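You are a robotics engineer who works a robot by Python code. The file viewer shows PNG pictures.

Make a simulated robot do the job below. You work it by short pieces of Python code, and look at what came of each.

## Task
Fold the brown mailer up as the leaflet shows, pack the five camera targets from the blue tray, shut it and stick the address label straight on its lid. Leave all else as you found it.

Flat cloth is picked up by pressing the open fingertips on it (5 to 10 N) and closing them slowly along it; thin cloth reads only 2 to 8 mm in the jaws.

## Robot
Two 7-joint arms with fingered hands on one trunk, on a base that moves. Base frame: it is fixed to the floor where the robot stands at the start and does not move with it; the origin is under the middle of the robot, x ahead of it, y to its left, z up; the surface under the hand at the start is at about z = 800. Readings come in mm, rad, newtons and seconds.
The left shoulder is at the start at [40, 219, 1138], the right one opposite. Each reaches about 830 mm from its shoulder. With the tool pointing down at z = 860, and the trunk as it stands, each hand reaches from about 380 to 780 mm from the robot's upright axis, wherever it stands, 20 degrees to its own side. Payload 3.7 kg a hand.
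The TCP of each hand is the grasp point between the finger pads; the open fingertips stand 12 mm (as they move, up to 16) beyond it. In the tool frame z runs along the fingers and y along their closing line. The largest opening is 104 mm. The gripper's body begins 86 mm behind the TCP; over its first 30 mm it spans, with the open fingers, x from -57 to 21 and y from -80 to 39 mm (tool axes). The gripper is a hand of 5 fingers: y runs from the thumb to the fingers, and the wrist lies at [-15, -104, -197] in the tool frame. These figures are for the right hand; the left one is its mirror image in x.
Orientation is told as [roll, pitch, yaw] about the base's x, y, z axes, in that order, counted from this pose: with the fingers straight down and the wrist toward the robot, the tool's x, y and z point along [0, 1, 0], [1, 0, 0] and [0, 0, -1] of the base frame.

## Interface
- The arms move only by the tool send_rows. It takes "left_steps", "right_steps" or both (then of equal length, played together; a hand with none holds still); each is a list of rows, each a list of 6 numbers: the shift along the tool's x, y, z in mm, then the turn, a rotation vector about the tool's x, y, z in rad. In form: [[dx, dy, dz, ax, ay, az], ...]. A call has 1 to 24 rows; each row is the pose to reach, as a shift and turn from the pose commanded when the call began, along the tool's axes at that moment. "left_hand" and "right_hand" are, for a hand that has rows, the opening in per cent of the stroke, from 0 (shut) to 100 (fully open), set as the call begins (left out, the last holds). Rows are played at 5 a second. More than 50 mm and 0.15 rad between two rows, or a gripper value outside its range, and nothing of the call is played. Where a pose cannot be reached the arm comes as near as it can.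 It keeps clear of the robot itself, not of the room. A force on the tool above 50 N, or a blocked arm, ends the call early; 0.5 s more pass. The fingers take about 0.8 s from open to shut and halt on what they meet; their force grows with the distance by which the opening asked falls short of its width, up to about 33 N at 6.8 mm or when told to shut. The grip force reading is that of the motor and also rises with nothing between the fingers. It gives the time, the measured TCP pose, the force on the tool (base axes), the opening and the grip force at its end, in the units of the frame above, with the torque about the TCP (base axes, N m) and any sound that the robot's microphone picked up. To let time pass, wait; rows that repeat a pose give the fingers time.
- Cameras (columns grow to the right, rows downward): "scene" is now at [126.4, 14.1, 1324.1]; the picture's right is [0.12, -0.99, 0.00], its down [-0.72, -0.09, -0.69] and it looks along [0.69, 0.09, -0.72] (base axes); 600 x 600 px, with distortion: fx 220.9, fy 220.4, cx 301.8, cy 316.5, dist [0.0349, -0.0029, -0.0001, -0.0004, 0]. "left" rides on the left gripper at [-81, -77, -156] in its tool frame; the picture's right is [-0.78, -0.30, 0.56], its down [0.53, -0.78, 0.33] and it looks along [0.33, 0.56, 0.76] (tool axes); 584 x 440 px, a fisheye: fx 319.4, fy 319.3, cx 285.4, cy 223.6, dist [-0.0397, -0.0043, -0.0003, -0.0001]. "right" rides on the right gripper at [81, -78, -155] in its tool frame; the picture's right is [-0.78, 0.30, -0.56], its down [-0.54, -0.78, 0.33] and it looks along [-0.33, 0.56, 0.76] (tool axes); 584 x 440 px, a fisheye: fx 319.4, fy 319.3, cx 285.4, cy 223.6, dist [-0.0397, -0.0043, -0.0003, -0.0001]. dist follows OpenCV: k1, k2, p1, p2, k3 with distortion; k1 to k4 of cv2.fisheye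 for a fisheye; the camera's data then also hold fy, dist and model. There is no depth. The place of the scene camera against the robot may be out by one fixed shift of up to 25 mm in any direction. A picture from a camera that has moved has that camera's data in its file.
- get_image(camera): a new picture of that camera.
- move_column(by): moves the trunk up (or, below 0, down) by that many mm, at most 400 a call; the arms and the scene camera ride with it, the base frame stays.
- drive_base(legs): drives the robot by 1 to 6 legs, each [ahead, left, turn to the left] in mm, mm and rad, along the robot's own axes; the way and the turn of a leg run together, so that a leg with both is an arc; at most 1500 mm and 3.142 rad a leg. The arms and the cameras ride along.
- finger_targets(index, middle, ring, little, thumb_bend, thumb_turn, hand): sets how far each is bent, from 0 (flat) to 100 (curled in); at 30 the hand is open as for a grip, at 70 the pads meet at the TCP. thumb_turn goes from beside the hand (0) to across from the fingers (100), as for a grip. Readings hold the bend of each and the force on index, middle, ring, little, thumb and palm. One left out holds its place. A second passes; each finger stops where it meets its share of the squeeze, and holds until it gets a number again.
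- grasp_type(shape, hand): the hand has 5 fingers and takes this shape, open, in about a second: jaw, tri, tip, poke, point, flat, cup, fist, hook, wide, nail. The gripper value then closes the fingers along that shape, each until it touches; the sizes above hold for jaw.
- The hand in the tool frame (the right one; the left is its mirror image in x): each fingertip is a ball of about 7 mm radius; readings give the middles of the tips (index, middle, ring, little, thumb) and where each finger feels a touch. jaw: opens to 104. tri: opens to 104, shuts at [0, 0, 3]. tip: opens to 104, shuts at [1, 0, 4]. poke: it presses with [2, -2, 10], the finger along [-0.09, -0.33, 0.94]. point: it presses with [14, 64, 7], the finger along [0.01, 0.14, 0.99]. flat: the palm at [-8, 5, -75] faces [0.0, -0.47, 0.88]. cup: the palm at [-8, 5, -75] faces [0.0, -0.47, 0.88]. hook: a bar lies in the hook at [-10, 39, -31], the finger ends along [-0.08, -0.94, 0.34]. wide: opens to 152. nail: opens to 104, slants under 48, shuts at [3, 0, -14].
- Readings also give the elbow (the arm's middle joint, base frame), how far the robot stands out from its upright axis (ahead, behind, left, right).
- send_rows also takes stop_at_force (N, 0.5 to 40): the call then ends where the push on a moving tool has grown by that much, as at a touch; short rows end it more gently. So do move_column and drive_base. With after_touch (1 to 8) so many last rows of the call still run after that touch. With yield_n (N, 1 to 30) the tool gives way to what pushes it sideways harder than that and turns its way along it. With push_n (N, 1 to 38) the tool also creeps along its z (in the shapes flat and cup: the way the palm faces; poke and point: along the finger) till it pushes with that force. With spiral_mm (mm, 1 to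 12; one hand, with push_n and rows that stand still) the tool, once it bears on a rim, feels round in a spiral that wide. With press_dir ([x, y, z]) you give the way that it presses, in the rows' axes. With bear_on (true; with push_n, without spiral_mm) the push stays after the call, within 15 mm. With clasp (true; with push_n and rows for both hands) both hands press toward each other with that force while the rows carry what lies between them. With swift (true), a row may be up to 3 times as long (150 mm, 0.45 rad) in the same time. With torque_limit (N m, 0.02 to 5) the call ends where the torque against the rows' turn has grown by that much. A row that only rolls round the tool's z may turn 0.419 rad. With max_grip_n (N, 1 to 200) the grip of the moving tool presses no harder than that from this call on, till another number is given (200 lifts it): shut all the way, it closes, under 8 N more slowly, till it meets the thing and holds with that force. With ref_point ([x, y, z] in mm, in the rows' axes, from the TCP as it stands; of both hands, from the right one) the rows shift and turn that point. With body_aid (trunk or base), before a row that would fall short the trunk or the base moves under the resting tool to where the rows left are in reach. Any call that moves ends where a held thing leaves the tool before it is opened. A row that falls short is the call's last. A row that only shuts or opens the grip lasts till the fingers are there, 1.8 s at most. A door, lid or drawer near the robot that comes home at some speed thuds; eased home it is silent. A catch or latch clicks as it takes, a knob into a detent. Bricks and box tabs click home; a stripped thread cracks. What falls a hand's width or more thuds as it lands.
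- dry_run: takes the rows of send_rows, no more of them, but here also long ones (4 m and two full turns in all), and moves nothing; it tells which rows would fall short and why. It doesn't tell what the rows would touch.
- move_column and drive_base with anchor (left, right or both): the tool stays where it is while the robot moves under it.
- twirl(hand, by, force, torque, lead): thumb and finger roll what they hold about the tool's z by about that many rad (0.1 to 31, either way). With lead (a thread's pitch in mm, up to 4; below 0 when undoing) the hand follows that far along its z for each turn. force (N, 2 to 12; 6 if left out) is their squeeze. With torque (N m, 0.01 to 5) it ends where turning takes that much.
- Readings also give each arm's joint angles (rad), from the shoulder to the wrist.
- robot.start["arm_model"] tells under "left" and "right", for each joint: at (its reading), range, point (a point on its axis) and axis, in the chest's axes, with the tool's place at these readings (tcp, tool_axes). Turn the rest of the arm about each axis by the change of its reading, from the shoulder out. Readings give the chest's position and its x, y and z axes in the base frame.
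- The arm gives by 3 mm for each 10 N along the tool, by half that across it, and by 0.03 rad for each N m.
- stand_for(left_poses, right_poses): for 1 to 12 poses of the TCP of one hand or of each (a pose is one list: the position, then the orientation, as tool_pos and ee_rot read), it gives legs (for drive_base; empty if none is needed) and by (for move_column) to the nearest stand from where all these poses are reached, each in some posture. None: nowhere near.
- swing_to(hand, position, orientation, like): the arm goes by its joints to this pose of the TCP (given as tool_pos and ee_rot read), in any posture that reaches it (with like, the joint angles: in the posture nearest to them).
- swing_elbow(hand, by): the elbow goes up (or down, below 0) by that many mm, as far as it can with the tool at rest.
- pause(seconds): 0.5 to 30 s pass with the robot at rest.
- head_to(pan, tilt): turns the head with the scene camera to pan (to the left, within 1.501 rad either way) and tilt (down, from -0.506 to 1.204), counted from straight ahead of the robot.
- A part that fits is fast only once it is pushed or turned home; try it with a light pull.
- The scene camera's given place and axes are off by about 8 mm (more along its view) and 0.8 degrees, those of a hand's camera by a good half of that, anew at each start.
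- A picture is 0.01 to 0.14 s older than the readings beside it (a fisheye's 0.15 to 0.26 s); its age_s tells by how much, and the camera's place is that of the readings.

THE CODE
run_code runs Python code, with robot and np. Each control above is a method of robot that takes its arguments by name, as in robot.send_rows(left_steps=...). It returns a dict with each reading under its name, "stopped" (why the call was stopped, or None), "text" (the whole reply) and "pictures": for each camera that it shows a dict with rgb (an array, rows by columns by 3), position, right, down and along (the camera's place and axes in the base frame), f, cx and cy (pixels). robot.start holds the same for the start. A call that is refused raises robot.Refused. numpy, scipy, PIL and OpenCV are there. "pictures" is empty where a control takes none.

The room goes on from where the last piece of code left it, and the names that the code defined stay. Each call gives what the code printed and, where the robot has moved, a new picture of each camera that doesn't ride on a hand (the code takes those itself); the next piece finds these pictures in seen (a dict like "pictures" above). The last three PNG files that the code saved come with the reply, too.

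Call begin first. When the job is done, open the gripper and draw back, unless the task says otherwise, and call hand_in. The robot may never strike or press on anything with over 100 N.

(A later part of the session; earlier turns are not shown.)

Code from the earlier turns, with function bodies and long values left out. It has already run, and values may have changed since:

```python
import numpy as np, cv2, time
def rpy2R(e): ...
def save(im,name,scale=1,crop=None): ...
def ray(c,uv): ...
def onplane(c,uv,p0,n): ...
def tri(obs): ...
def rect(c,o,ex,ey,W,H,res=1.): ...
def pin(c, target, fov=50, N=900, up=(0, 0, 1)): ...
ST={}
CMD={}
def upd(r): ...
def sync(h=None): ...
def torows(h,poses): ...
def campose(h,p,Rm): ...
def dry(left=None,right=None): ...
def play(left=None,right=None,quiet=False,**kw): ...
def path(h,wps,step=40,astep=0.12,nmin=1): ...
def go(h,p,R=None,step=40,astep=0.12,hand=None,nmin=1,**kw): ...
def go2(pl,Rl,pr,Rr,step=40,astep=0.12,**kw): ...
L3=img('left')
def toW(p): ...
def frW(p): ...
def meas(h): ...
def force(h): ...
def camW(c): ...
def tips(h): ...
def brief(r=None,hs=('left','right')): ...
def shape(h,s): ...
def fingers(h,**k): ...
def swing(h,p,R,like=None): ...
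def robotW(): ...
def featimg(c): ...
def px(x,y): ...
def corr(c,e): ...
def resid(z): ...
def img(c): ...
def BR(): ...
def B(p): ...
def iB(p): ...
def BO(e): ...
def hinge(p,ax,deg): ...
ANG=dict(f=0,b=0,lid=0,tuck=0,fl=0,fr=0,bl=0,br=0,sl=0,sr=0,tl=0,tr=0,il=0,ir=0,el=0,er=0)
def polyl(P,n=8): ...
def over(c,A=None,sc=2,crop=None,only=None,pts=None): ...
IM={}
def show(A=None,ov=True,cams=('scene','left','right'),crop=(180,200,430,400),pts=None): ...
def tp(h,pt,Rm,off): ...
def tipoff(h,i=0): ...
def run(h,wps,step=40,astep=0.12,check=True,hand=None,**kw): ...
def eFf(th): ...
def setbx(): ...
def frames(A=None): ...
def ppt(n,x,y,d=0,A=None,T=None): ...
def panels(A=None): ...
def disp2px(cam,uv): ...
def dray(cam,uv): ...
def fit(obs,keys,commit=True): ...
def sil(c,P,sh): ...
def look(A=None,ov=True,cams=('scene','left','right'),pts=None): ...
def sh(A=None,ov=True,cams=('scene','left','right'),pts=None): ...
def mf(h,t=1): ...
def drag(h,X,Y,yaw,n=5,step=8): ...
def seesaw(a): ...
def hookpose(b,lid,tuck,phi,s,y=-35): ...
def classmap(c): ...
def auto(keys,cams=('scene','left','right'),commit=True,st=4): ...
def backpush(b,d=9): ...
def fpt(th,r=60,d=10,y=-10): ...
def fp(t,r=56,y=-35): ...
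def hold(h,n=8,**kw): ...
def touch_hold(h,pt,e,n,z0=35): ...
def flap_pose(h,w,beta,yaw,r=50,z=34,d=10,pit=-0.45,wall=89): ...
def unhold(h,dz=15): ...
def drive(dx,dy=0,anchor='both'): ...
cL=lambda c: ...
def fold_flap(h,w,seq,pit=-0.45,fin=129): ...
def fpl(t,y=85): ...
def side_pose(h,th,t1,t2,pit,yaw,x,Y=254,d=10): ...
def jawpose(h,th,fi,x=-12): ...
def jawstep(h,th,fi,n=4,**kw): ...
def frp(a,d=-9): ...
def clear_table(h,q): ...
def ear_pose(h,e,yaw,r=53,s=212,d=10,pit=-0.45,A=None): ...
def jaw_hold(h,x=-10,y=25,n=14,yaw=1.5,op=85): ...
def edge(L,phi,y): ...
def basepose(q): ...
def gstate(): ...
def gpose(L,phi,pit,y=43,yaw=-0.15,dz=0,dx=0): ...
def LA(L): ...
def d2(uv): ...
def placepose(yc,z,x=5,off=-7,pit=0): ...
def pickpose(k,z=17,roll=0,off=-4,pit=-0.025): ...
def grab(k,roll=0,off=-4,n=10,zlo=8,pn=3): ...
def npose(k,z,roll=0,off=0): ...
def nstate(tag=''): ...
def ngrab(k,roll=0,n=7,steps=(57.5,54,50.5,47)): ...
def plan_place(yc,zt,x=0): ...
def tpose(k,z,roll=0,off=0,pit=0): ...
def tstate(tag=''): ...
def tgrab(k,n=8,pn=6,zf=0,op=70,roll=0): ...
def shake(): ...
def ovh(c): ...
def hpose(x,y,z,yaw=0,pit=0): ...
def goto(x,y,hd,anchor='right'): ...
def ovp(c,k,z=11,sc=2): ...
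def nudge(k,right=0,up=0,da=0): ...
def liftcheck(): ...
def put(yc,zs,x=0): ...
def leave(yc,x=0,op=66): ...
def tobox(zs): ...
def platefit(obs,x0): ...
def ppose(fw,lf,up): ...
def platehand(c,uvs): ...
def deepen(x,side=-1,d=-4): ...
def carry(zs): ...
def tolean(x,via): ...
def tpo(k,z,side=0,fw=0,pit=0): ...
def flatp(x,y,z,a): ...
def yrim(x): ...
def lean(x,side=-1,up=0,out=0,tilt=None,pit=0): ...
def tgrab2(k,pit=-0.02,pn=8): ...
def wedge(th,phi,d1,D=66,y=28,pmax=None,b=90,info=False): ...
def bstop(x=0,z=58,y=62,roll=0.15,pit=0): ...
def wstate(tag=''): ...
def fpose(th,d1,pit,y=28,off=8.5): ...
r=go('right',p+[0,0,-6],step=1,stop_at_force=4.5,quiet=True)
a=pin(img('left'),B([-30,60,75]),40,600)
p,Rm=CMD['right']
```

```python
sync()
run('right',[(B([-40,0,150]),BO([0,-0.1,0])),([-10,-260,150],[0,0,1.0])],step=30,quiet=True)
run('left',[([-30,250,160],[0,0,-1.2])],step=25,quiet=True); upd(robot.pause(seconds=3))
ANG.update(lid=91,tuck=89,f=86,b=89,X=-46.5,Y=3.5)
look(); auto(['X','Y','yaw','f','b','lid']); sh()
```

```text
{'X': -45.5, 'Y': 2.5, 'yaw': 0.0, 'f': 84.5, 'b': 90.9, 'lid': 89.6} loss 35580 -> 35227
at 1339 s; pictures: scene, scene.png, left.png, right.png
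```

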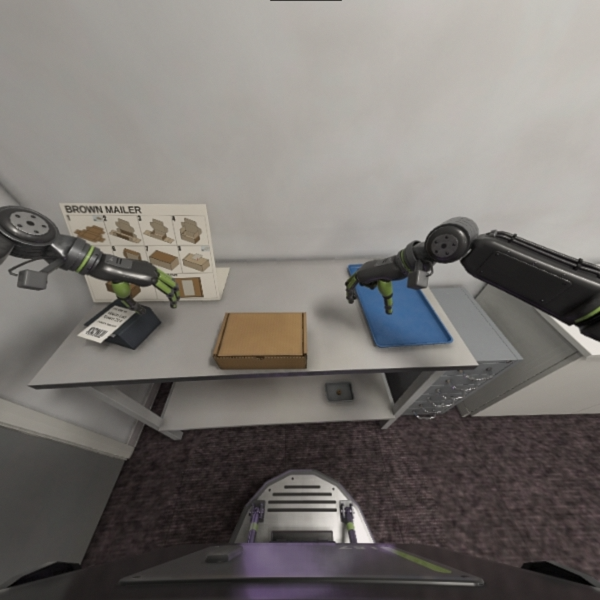

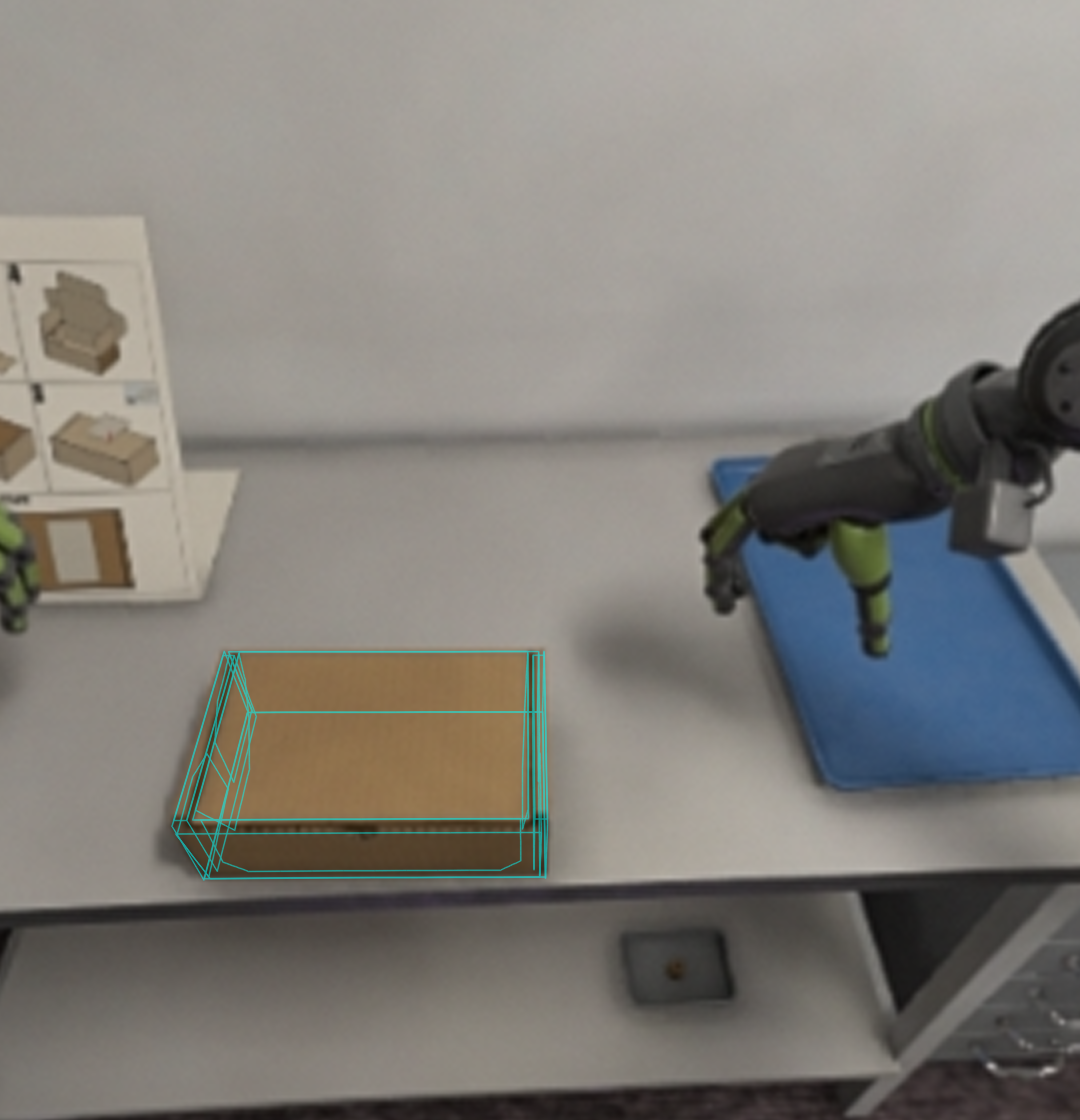

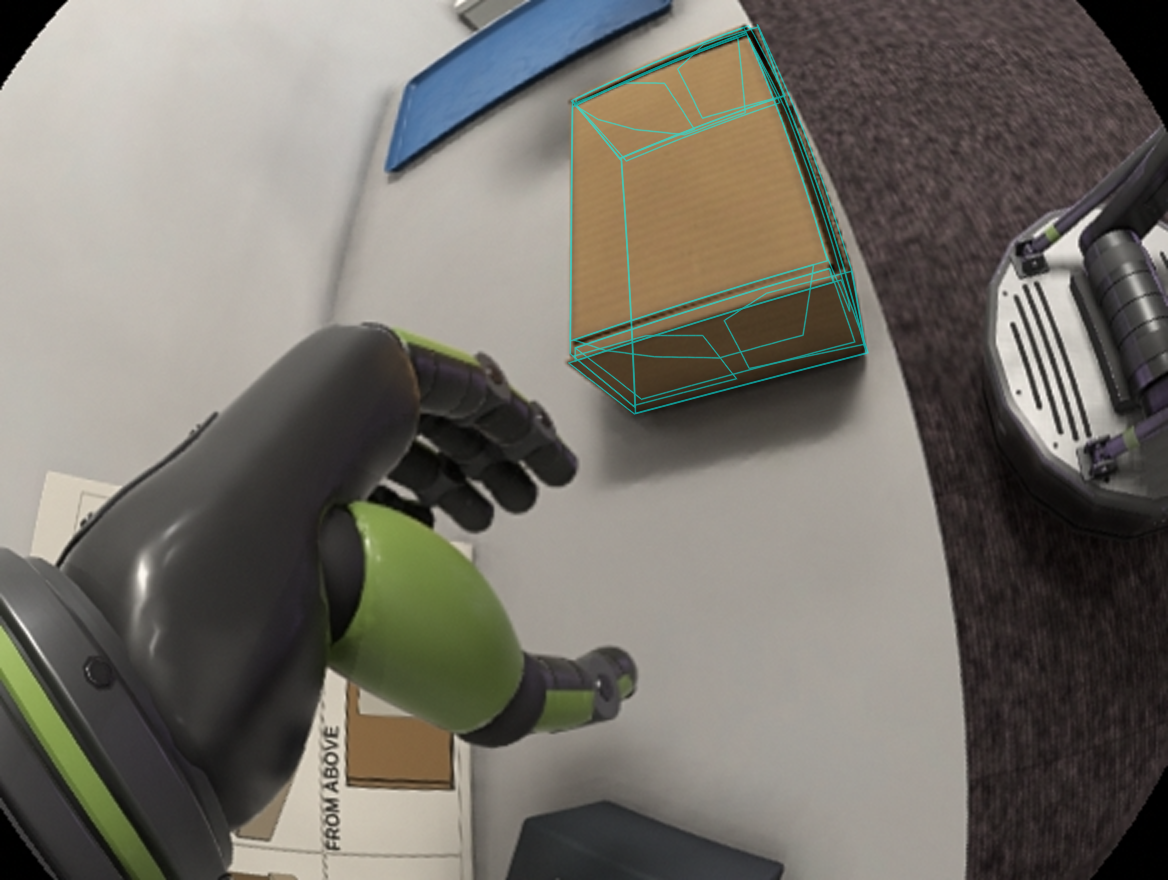

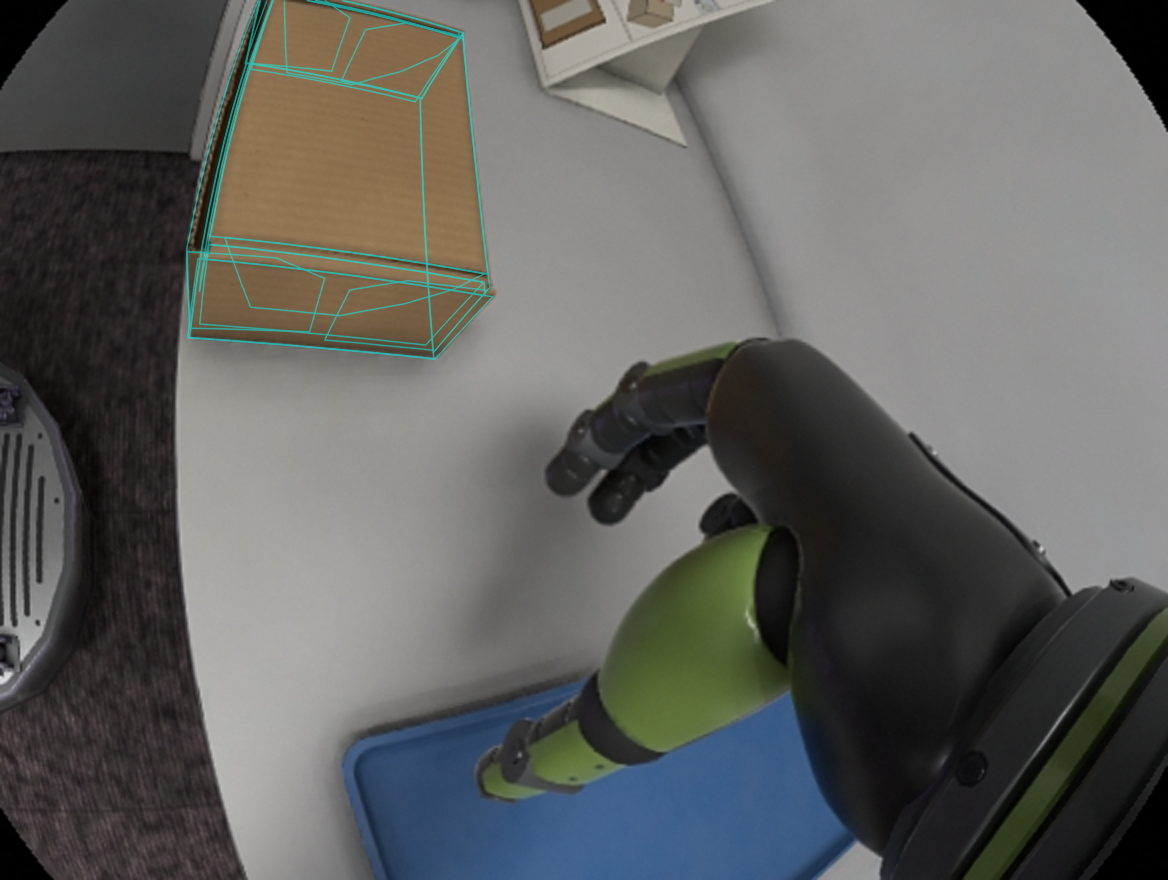

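```python
print(dry(left=[([-90,290,190],rpy2R([0,-0.2,-0.3])),([-130,380,170],rpy2R([0,-0.5,0.0]))])[:300])
run('left',[([-90,290,190],[0,-0.2,-0.3]),([-130,440,170],[0,-0.5,-0.1])],step=25,quiet=True); upd(robot.pause(seconds=0.6))
L1=img('left'); save(L1['rgb'],'left.png',2); save(pin(L1,[-10,420,70],45,900),'a.png')
```

```text
every row is in reach
left fingertips at the last pose, as now bent (base frame): [[641.0, 273.0, 983.0], [646.0, 289.0, 983.0], [650.0, 305.0, 986.0], [651.0, 321.0, 998.0], [586.0, 299.0, 951.0]]
at 1343 s; pictures: scene, left.png, a.png
```

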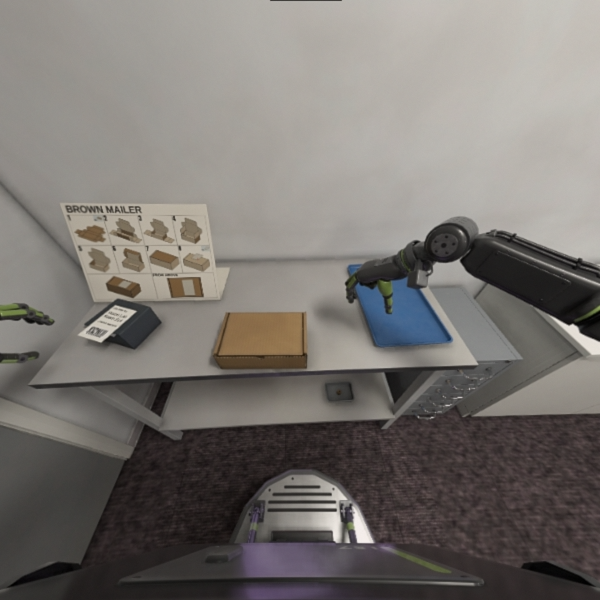

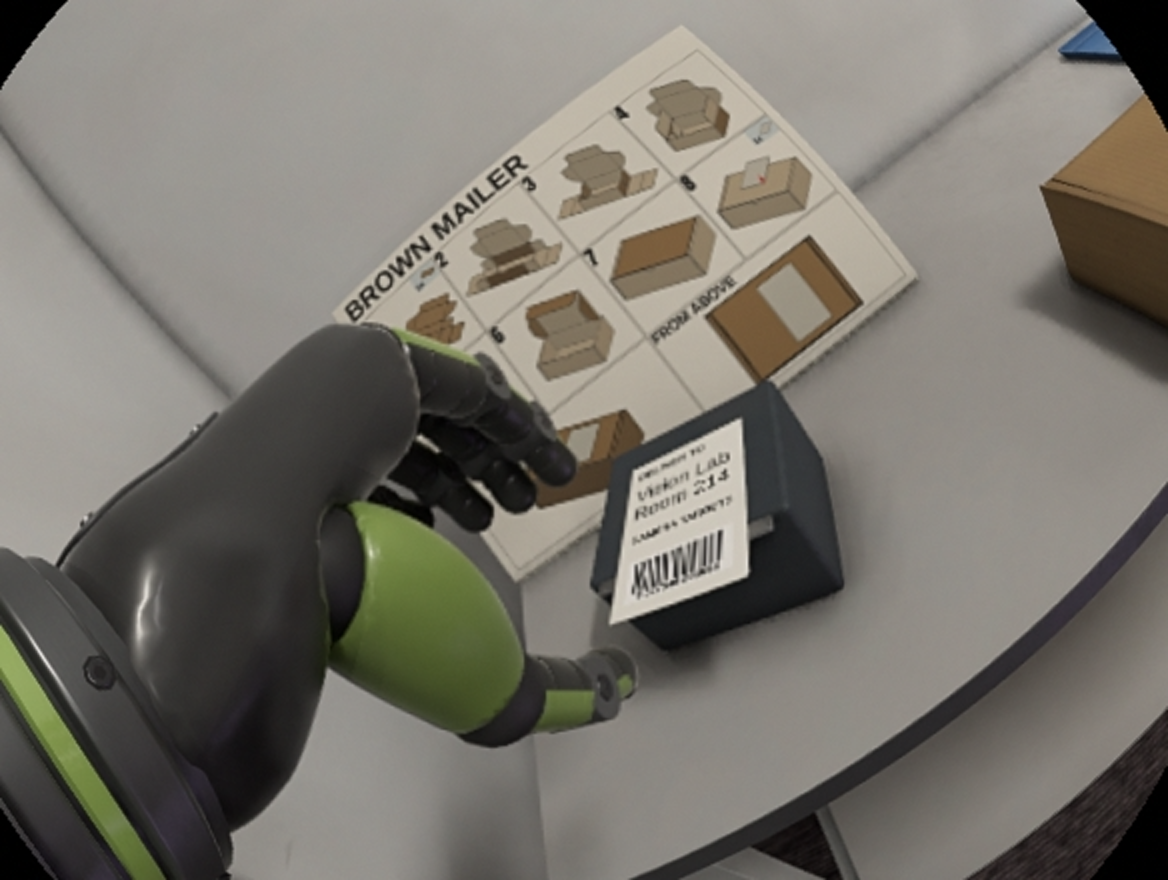

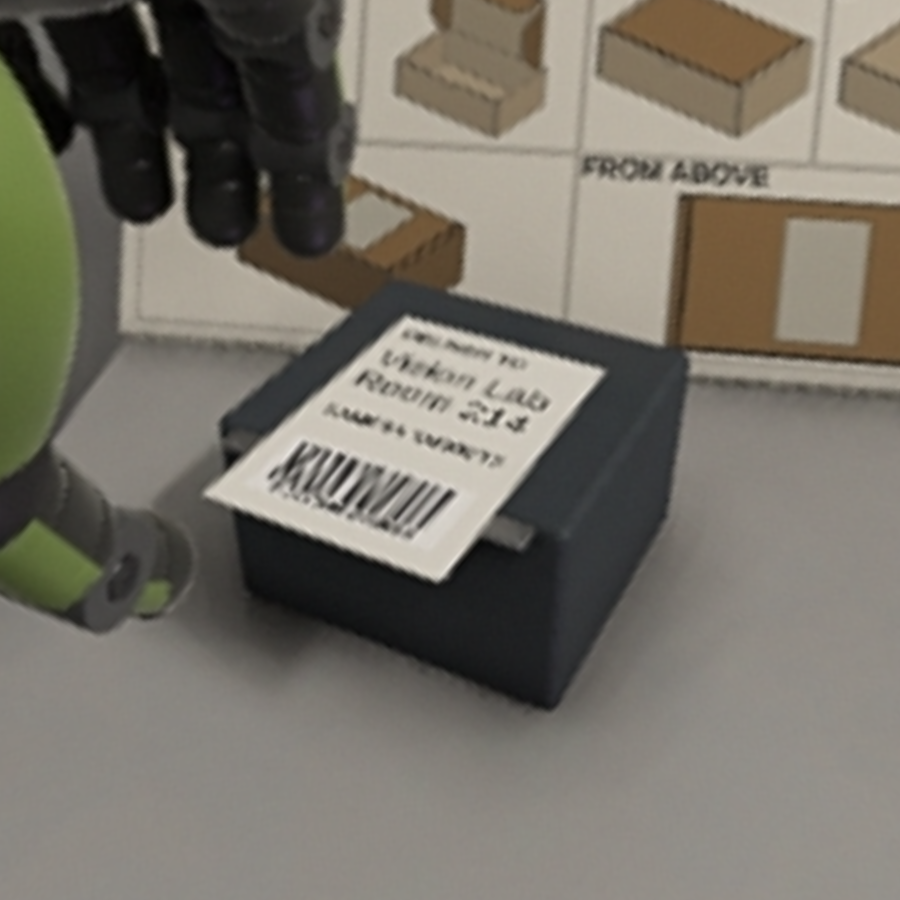

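```python
run('left',[([-110,330,130],[0,-0.7,0.45])],step=25,quiet=True); upd(robot.pause(seconds=0.6))
L2=img('left'); save(L2['rgb'],'a.png',2)
run('left',[([-60,400,170],[0,-0.3,0.0]),([30,500,140],[0,0,-0.3])],step=25,quiet=True); upd(robot.pause(seconds=0.6))
L3=img('left'); save(L3['rgb'],'b.png',2); brief(hs=('left',))
```

```text
Traceback (most recent call last):
  File "code179", line 3, in <module>
    run('left',[([-60,400,170],[0,-0.3,0.0]),([30,500,140],[0,0,-0.3])],step=25,quiet=True); upd(robot.pause(seconds=0.6))
    ~~~^^^^^^^^^^^^^^^^^^^^^^^^^^^^^^^^^^^^^^^^^^^^^^^^^^^^^^^^^^^^^^^^^^^^^^^^^^^^^^^^^^^^
Exception: left hand would fall short: row 11 (row 11: joint 1, 5 at its end (1 is at the shoulder); short by 14.0 mm and 0.035 rad; another posture of the arm reaches the last pose; with body_aid the robot looks for a place from which the rows are in reach)
at 1347 s; pictures: scene, a.png
```

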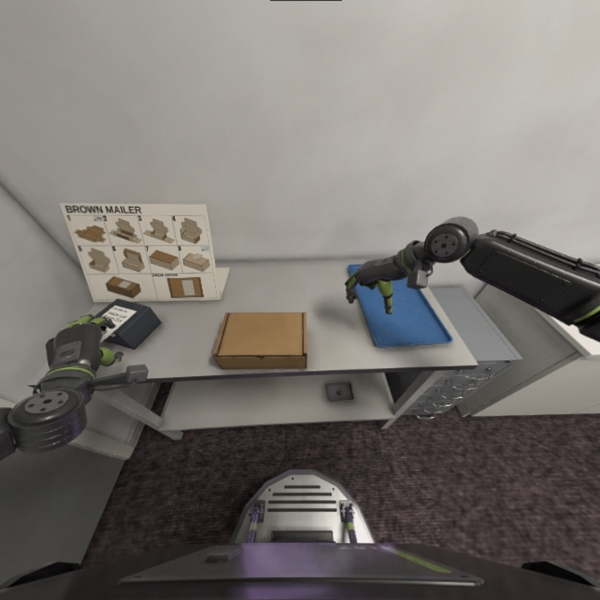

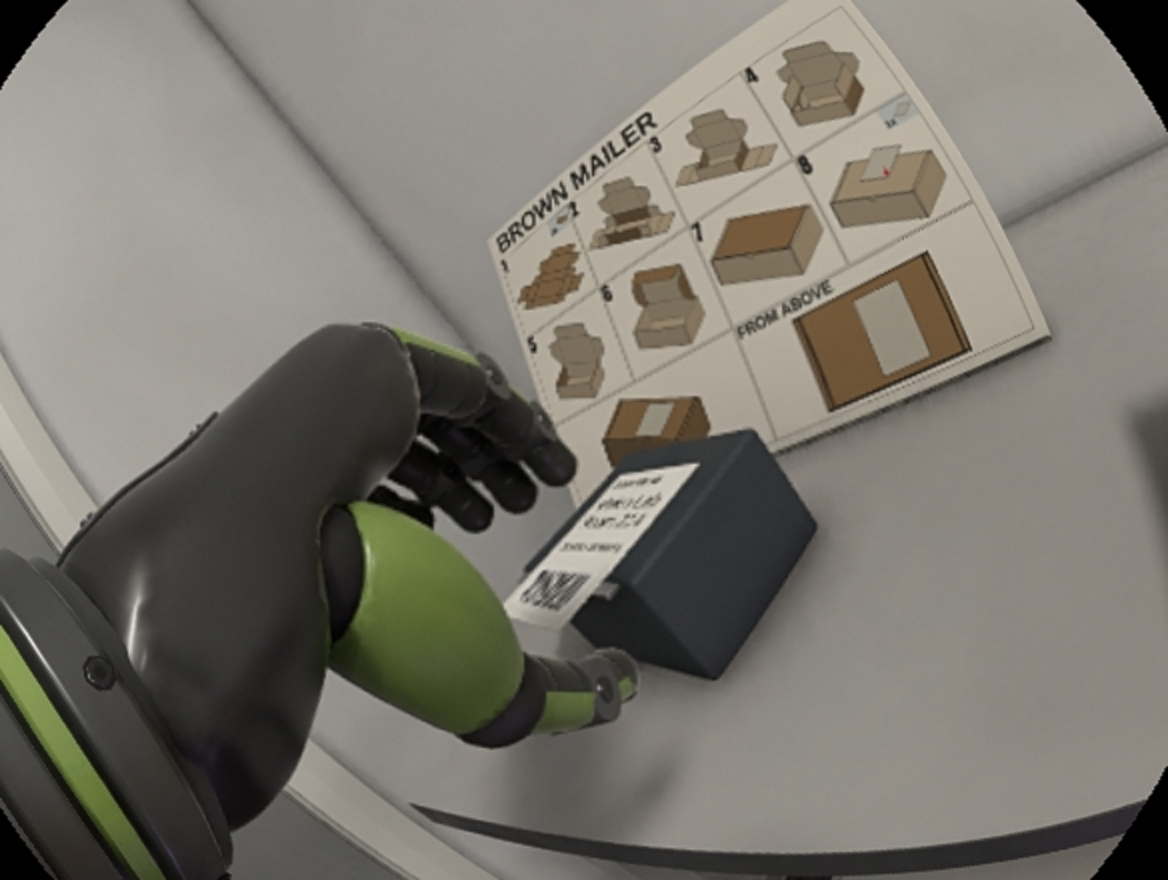

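```python
run('left',[([-70,400,165],[0,-0.3,0.0]),([-10,470,150],[0,-0.05,-0.2])],step=25,quiet=True); upd(robot.pause(seconds=0.6))
L3=img('left'); save(L3['rgb'],'b.png',2); brief(hs=('left',)); print(ST['left_joint angles'])
for k,v in robot.start['arm_model']['left'].items() if isinstance(robot.start['arm_model']['left'],dict) else []: print(k,v)
```

```text
t=1353.0
 left p=[-10.7 470.3 151.3] rpy=[0.0, -0.05, -0.2] F=[-0.3  0.1 -0.6] w=53.8 ff=[0.0, 0.0, 0.0, 0.0, 0.0, 0.0] err=1.5
[0.698, 1.161, -0.272, 1.148, 1.405, -1.218, -0.504]
at [1.11265, 1.20183, -0.7093, 2.32146, 1.18787, -1.6434, 0.94475]
range [[-1.15192, 2.96706], [-0.40143, 2.56563], [-2.56563, 2.56563], [0.03491, 2.51327], [-2.86234, 2.86234], [-2.00713, 2.00713], [-3.00197, 3.00197]]
point [[38.1, 149.8, 0.8], [38.1, 218.3, 0.8], [68.9, 307.0, -14.2], [158.4, 509.5, -41.1], [214.7, 444.1, 0.6], [298.9, 283.2, 82.3], [332.0, 283.2, 38.4]]
axis [[0.0, -1.0, -0.0008], [0.4408, -0.0007, 0.8976], [-0.3238, -0.9328, 0.1583], [0.3482, -0.273, -0.8968], [-0.4224, 0.8083, -0.4101], [-0.6462, -0.5858, -0.4891], [-0.6033, -0.0005, 0.7975]]
slides [False, False, False, False, False, False, False]
tcp [403.7, 268.3, -114.8]
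tool_axes [[-0.0002, 1.0, 0.0004], [1.0, 0.0002, 0.0018], [0.0018, 0.0004, -1.0]]
at 1353 s; pictures: scene, b.png
```

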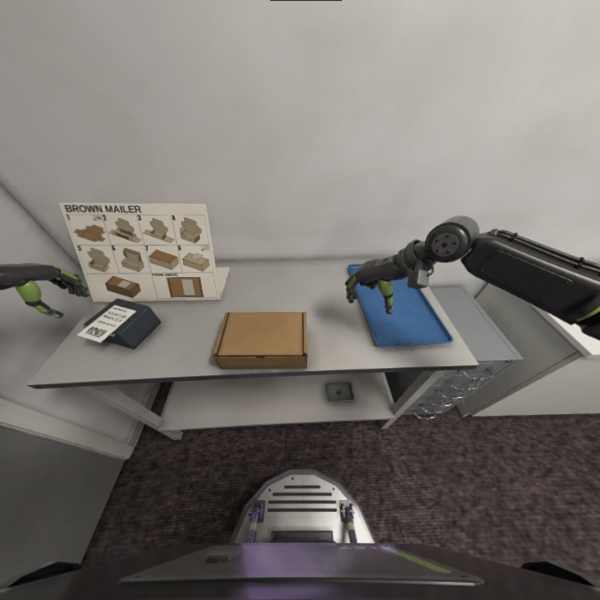

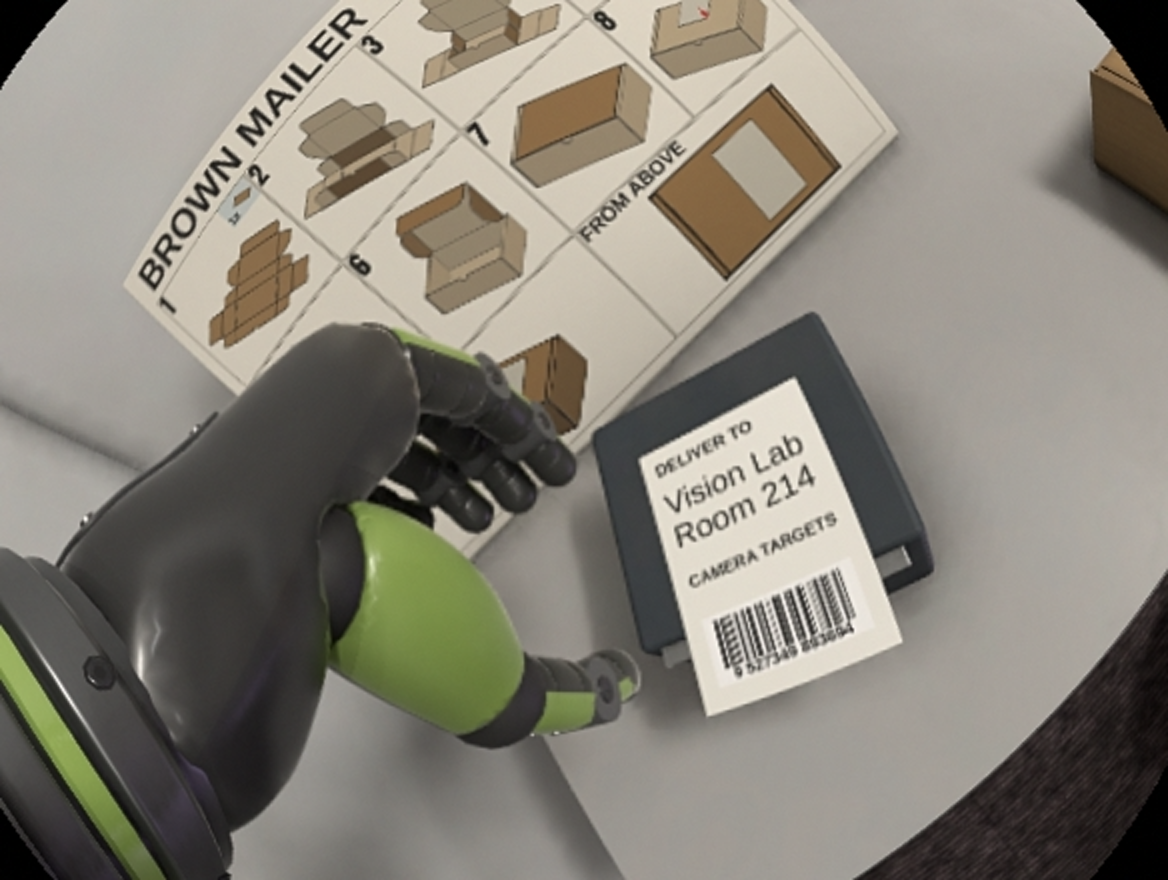

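```python
obs={'FL':[(L1,(634,469)),(L2,(618,477)),(L3,(638,459))],'FR':[(L1,(741,419)),(L2,(699,463)),(L3,(795,377))],
'NR':[(L1,(749,576)),(L2,(559,629)),(L3,(902,641))],'NL':[(L1,(610,624)),(L3,(707,715))],
'barR':[(L1,(774,527)),(L2,(613,594)),(L3,(910,562))],'dFR':[(L1,(768,381)),(L2,(752,430)),(L3,(815,312))],'dNRb':[(L1,(843,587)),(L2,(715,679))]}
LB={}
for k,o in obs.items():
    P,e=tri([(c,d2(uv)) for c,uv in o]); LB[k]=P; print(k,P.round(1),np.round(e,1))
print([np.linalg.norm(LB[a]-LB[b]).round(1) for a,b in(('FL','FR'),('FR','NR'),('NR','NL'),('NL','FL'))])
u=(LB['FL']+LB['FR']-LB['NL']-LB['NR']); print(np.degrees(np.arctan2(u[1],u[0])), (LB['NL']+LB['NR'])/2)
lo=[[(L1,(917,279)),(L2,(1052,338)),(L3,(899,134))],[(L1,(333,314)),(L2,(489,241)),(L3,(123,285))],[(L1,(809,236)),(L2,(926,252)),(L3,(772,85))],[(L1,(706,318)),(L2,(793,321)),(L3,(649,198))],[(L1,(862,301)),(L2,(970,350)),(L3,(841,167))]]
Q=np.array([tri([(c,d2(uv)) for c,uv in o])[0] for o in lo]); print(Q.round(1))
n=np.linalg.svd(Q-Q.mean(0))[2][2]; ex=Q[2]-Q[3]; ex-=n*(ex@n); ex/=np.linalg.norm(ex); ey=np.cross(n,ex); ey*=np.sign(ey@(Q[4]-Q[2]))
save(np.vstack([rect(c,Q[3]-15*ex-15*ey,ex,ey,1100,750,0.125) for c in (L3,L2)]),'a.png',0.8)
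```

```text
FL [ 52.8 446.7  78.7] [1.2 2.1 1. ]
FR [ 30.5 374.9  77.6] [1.  0.7 1.1]
NR [-77.3 409.9  77.7] [0.8 0.2 0.6]
NL [-54.  481.7  78.5] [0.5 0.5]
barR [-56.8 390.3  74.7] [0.8 0.4 0.6]
dFR [ 48.2 347.9  75.8] [1.9 1.1 1.7]
dNRb [-51.9 380.6   4.4] [0.8 0.8]
[np.float64(75.2), np.float64(113.4), np.float64(75.5), np.float64(112.4)]
-18.074538725364217 [-65.7 445.8  78.1]
[[151.6 186.1   4.4]
 [291.9 611.3 264.8]
 [186.4 242.8  76.1]
 [184.6 351.2  74.5]
 [152.5 241.5  18.7]]
at 1353 s; pictures: a.png
```

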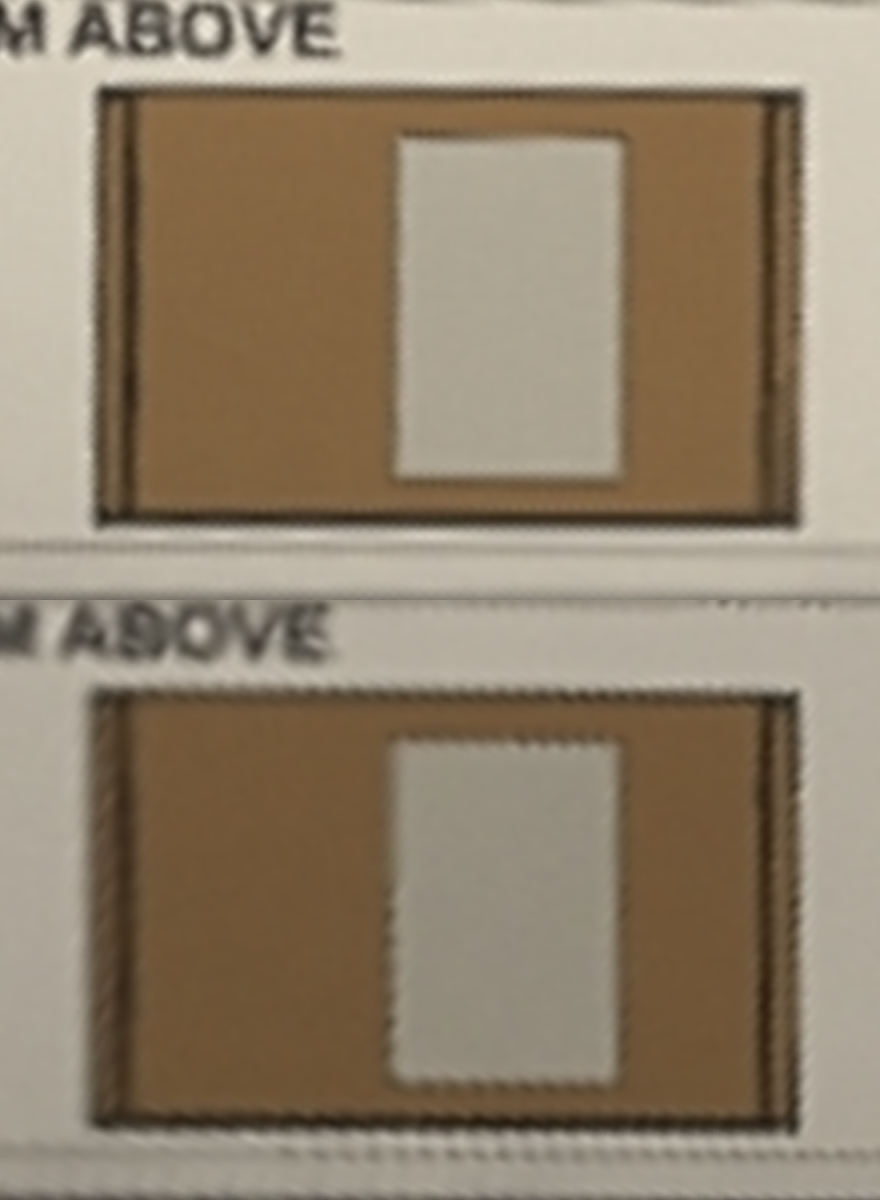

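```python
ANG.update(X=-46,Y=3,yaw=0.4,f=85.5,b=90,lid=91); setbx(); sync()
run('left',[([-20,330,170],[0,0,-0.8]),bstop(22,125,110,0.1)],step=30,quiet=True)
run('left',[bstop(14,58,62,0.1)],step=15,stop_at_force=3,quiet=True); sync('left')
run('left',[bstop(0.5,58,62,0.1)],step=2,stop_at_force=1.5,quiet=True,check=False); print([iB(t).round(1) for t in tips('left')[[0,4]]],ST['left_finger forces'])
play(right=[CMD['right']]*3,right_hand=40,quiet=True)
def fw(x,z=63,y=45,pit=-0.6): return tp('right',B([x,y,z]),BO([0,pit,0]),np.array(ST['right_fingertips'])[:2].mean(0))
run('right',[([-90,-160,160],[0,-0.3,0.3]),fw(-110,130,30),fw(-100)],step=25,quiet=True); sync('right'); upd(robot.pause(seconds=0.5))
a=pin(img('left'),B([-70,105,70]),25,600); wstate()
save(np.hstack([a,pin(img('right'),B([-72,100,70]),30,600)]),'a.png')
```

```text
[array([77.1, 28.6, 57.8]), array([88.3, 96.9, 56.9])] [1.2, 0.0, 0.0, 0.1, 0.0, 0.0]
 F [ 0.8 -0.6  0.4] ff 0.0 0.0 0.0 tips [[-97.3, 53.9, 60.5], [-97.9, 36.0, 60.3], [-146.0, 44.9, 28.2]]
at 1370 s; pictures: scene, a.png
```

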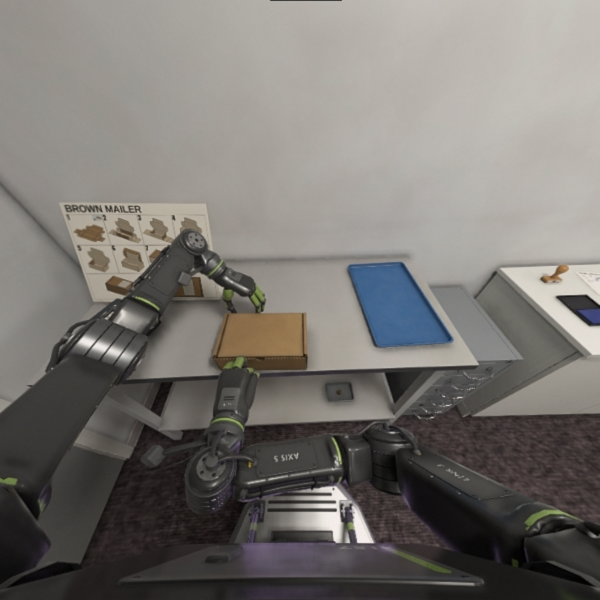

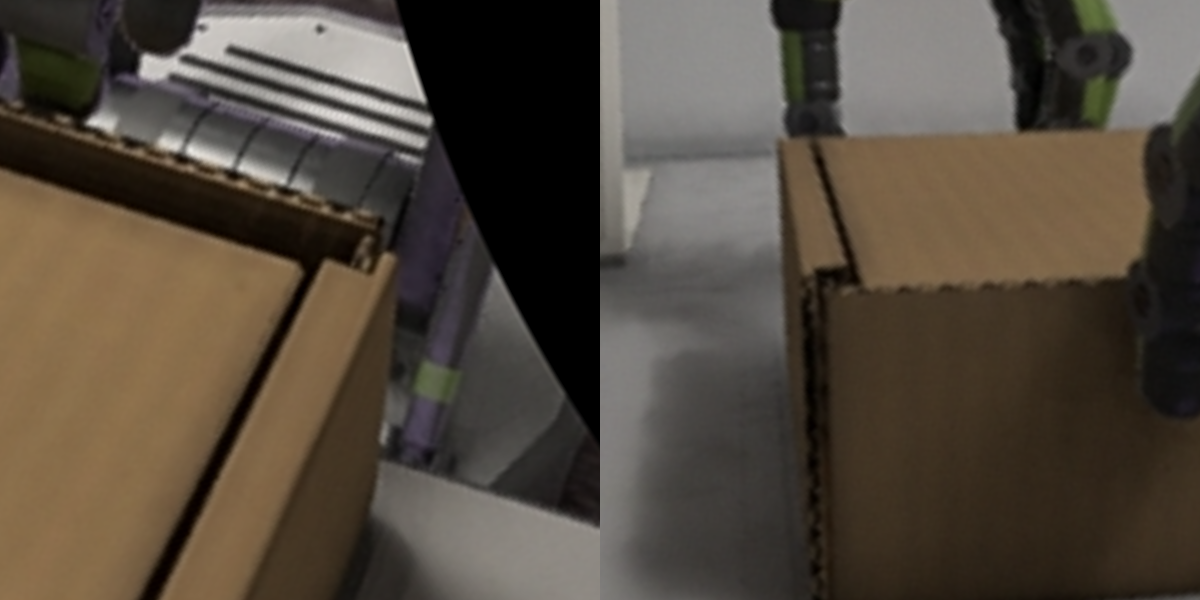

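```python
ims=[a]
for x in (-89,-86,-83.5):
    run('right',[fw(x,66)],step=2,stop_at_force=6,quiet=True,check=False); f=mf('right',0.6); print(x,f.round(1),iB(tips('right')[0]).round(1),force('left').round(1),iB(tips('left')[0]).round(1))
    if abs(f[0])>6.5: break
ims.append(pin(img('left'),B([-70,105,70]),25,600))
run('right',[fw(-100,66)],step=3,quiet=True,check=False); upd(robot.pause(seconds=1))
ims.append(pin(img('left'),B([-70,105,70]),25,600))
save(np.hstack(ims),'a.png',0.8)
```

```text
-89 [-1.5  0.4  0.6] [-90.6  53.5  65.8] [ 0.5 -0.8 -0.6] [75.4 30.  57.6]
-86 [-2.8 -0.   0.6] [-88.3  54.2  67.2] [ 2.  -0.2 -0.2] [77.7 30.8 58.3]
-83.5 [-2.7  0.5  1.4] [-85.6  53.2  66.2] [1.9 0.1 0.6] [76.2 30.3 57.4]
at 1378 s; pictures: scene, a.png
```

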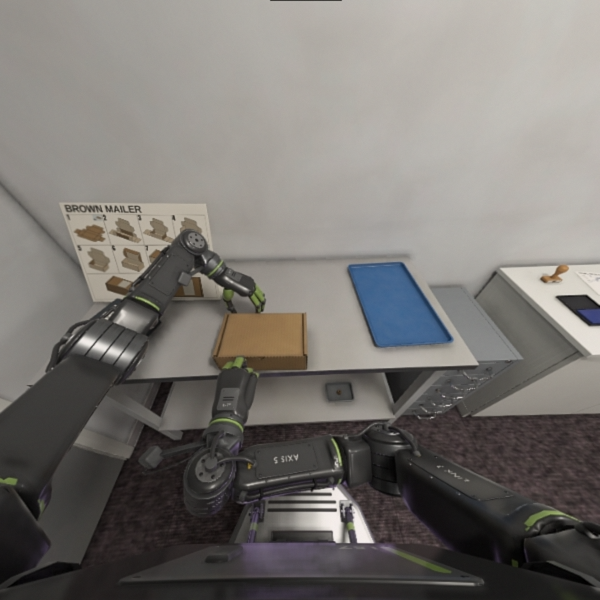

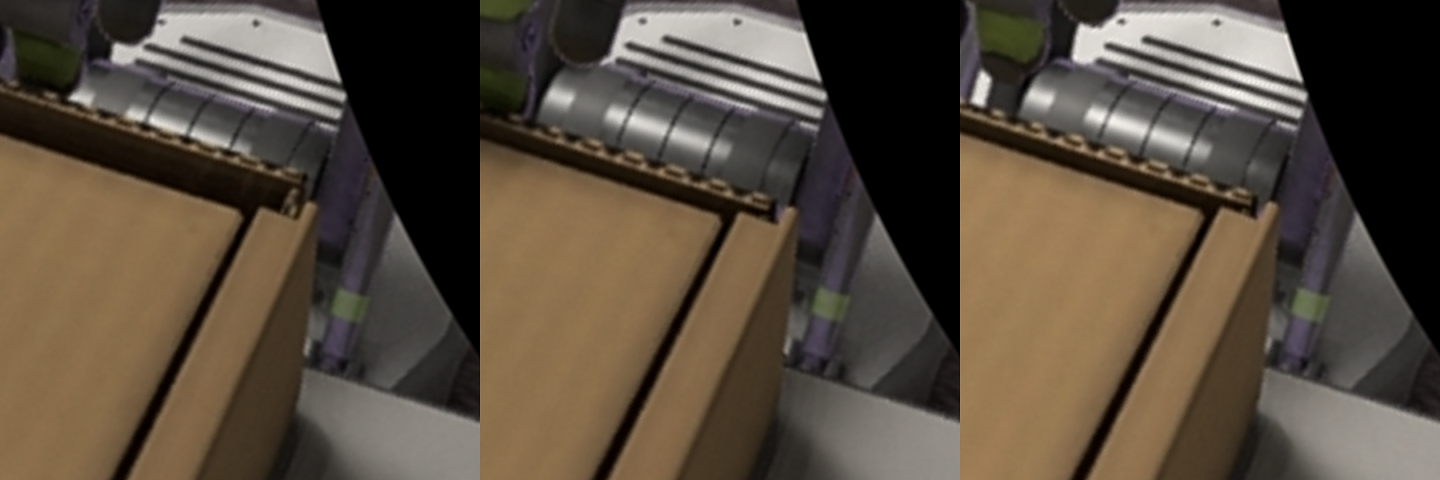

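```python
sync()
run('left',[bstop(14,58,62,0.1),bstop(22,125,110,0.1),([-40,280,190],[0,-0.1,-0.8]),([-120,330,190],[0,-0.4,-0.3])],step=25,quiet=True)
run('right',[fw(-112,140,30),([-90,-160,170],[0,-0.3,0.3]),([-30,-220,170],[0,-0.1,0.8])],step=25,quiet=True)
goto(-600,-20,0,anchor='both')
shape('left','tri'); play(left=[CMD['left']]*4,left_hand=40,quiet=True); print(ST['left_fingertips'])
LU=np.array([np.cos(np.radians(-18)),np.sin(np.radians(-18)),0]); LN=np.array([-65.7,445.8,78.1])
def lpose(d,dz=0,pit=-1.25,off=(0,0,3.6)): return tp('left',LN+d*LU+[0,0,dz],rpy2R([0,pit,np.radians(-18)]),off)
def bpose(x,y,z,pit=-1.25,yaw=0,roll=0): return tp('left',B([x,y,z]),BO([roll,pit,yaw]),[0,0,3.6])
seq=[lpose(-60,40,-0.9),lpose(-50),lpose(12),lpose(0,50),bpose(-60,200,140),bpose(-45,-20,135),bpose(-45,-20,105),bpose(-110,-20,100)]
print(dry(left=seq)[:900]); print(ST['trunk travel left (down, up)'],toW(ST['chest position']))
```

```text
drive None [-598.  -16.] -0.3
[[-8.9, 28.4, 4.1], [8.1, 27.4, 3.8], [25.1, -6.8, -55.3], [37.3, -7.7, -60.8], [-0.1, -28.3, 3.8]]
left hand would fall short: row 6, 7, 8 (row 6: the arm would meet the robot's body; short by 196.0 mm and 0.0 rad; another posture of the arm reaches the last pose; with body_aid the robot looks for a place from which the rows are in reach)
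left fingertips at the last pose, as now bent (base frame): [[462.0, -90.0, 925.0], [468.0, -73.0, 925.0], [410.0, -36.0, 910.0], [408.0, -23.0, 911.0], [448.0, -76.0, 872.0]]
[-400.0, 71.0] [-597.3  -16.6  363.5]
at 1393 s; pictures: scene
```

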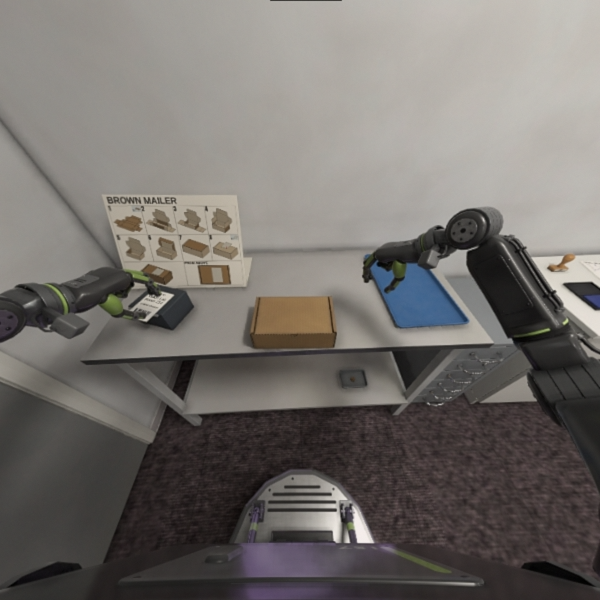

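```python
def dshift(h,seq,dx,dy,dz): return dry(**{h:[(p-[dx,dy,dz],R) for p,R in seq]}).split('\n')[0][:170]
rs=[([-30,-220,170],rpy2R([0,-0.1,0.8])),(B([40,-20,130]),BO([0,-0.2,1.2])),(B([40,-20,85]),BO([0,-0.2,1.2]))]
rs=[(np.array(p,float),R) for p,R in rs]
for dx,dy,dz in ((0,0,-150),(0,-80,-150),(0,-80,0),(-50,-50,-150),(-50,0,-150),(0,-50,-250),(-50,-50,-250)):
    print((dx,dy,dz),'L:',dshift('left',seq,dx,dy,dz),'| R:',dshift('right',rs,dx,dy,dz))
```

```text
(0, 0, -150) L: every row is in reach | R: every row is in reach
(0, -80, -150) L: every row is in reach | R: every row is in reach
(0, -80, 0) L: left hand would fall short: row 6, 7, 8 (row 6: the arm would meet the robot's body; short by 109.0 mm and 0.0 rad; another posture of the arm reaches the last pose; with | R: every row is in reach
(-50, -50, -150) L: every row is in reach | R: every row is in reach
(-50, 0, -150) L: every row is in reach | R: every row is in reach
(0, -50, -250) L: every row is in reach | R: every row is in reach
(-50, -50, -250) L: every row is in reach | R: right hand would fall short: row 2 (row 2: joint 4 at its end (1 is at the shoulder); short by 4.0 mm and 0.0 rad; another posture of the arm reaches the last pose; with
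at 1393 s; pictures: scene
```

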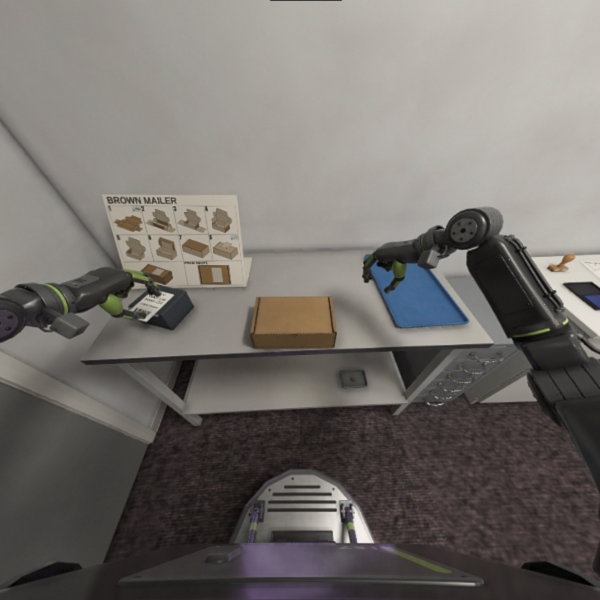

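```python
r=upd(robot.move_column(by=-150,anchor='both')); print(r['stopped']); sync()
run('left',[lpose(-70,50,-0.9),lpose(-45)],step=20,quiet=True)
print(dry(right=[([-50,-50,200],rpy2R([0,-0.2,0.9])),([-40,230,130],rpy2R([0,-0.35,1.1]))])[:300])
run('right',[([-50,-50,200],[0,-0.2,0.9]),([-50,130,170],[0,-0.3,1.0]),([-30,230,140],[0,-0.35,1.1])],step=30,quiet=True); upd(robot.pause(seconds=0.6))
brief(); print(toW(ST['left_elbow']).round(),toW(ST['right_elbow']).round())
IM['left']=img('left'); IM['right']=img('right'); save(IM['left']['rgb'],'left.png',2); save(IM['right']['rgb'],'right.png',2)
```

```text
None
every row is in reach
right fingertips at the last pose, as now bent (base frame): [[663.0, 145.0, 937.0], [675.0, 132.0, 937.0], [648.0, 84.0, 980.0], [654.0, 73.0, 985.0], [630.0, 101.0, 918.0]]
t=1403.2
 left p=[-111.3  461.7   78.8] rpy=[-0.01, -1.25, -0.31] F=[-0.3  0.4  0.3] w=42.1 ff=[0.0, 0.1, 0.0, 0.1, 0.0, 0.0] err=1.1
 right p=[-31.4 229.5 140. ] rpy=[0.0, -0.35, 1.1] F=[ 0.1 -0.3 -0.4] w=41.9 ff=[0.1, 0.1, 0.0, 0.1, 0.0, 0.1] err=1.5
[-498.  337.  -67.] [-255. -161.  215.]
at 1403 s; pictures: scene, left.png, right.png
```

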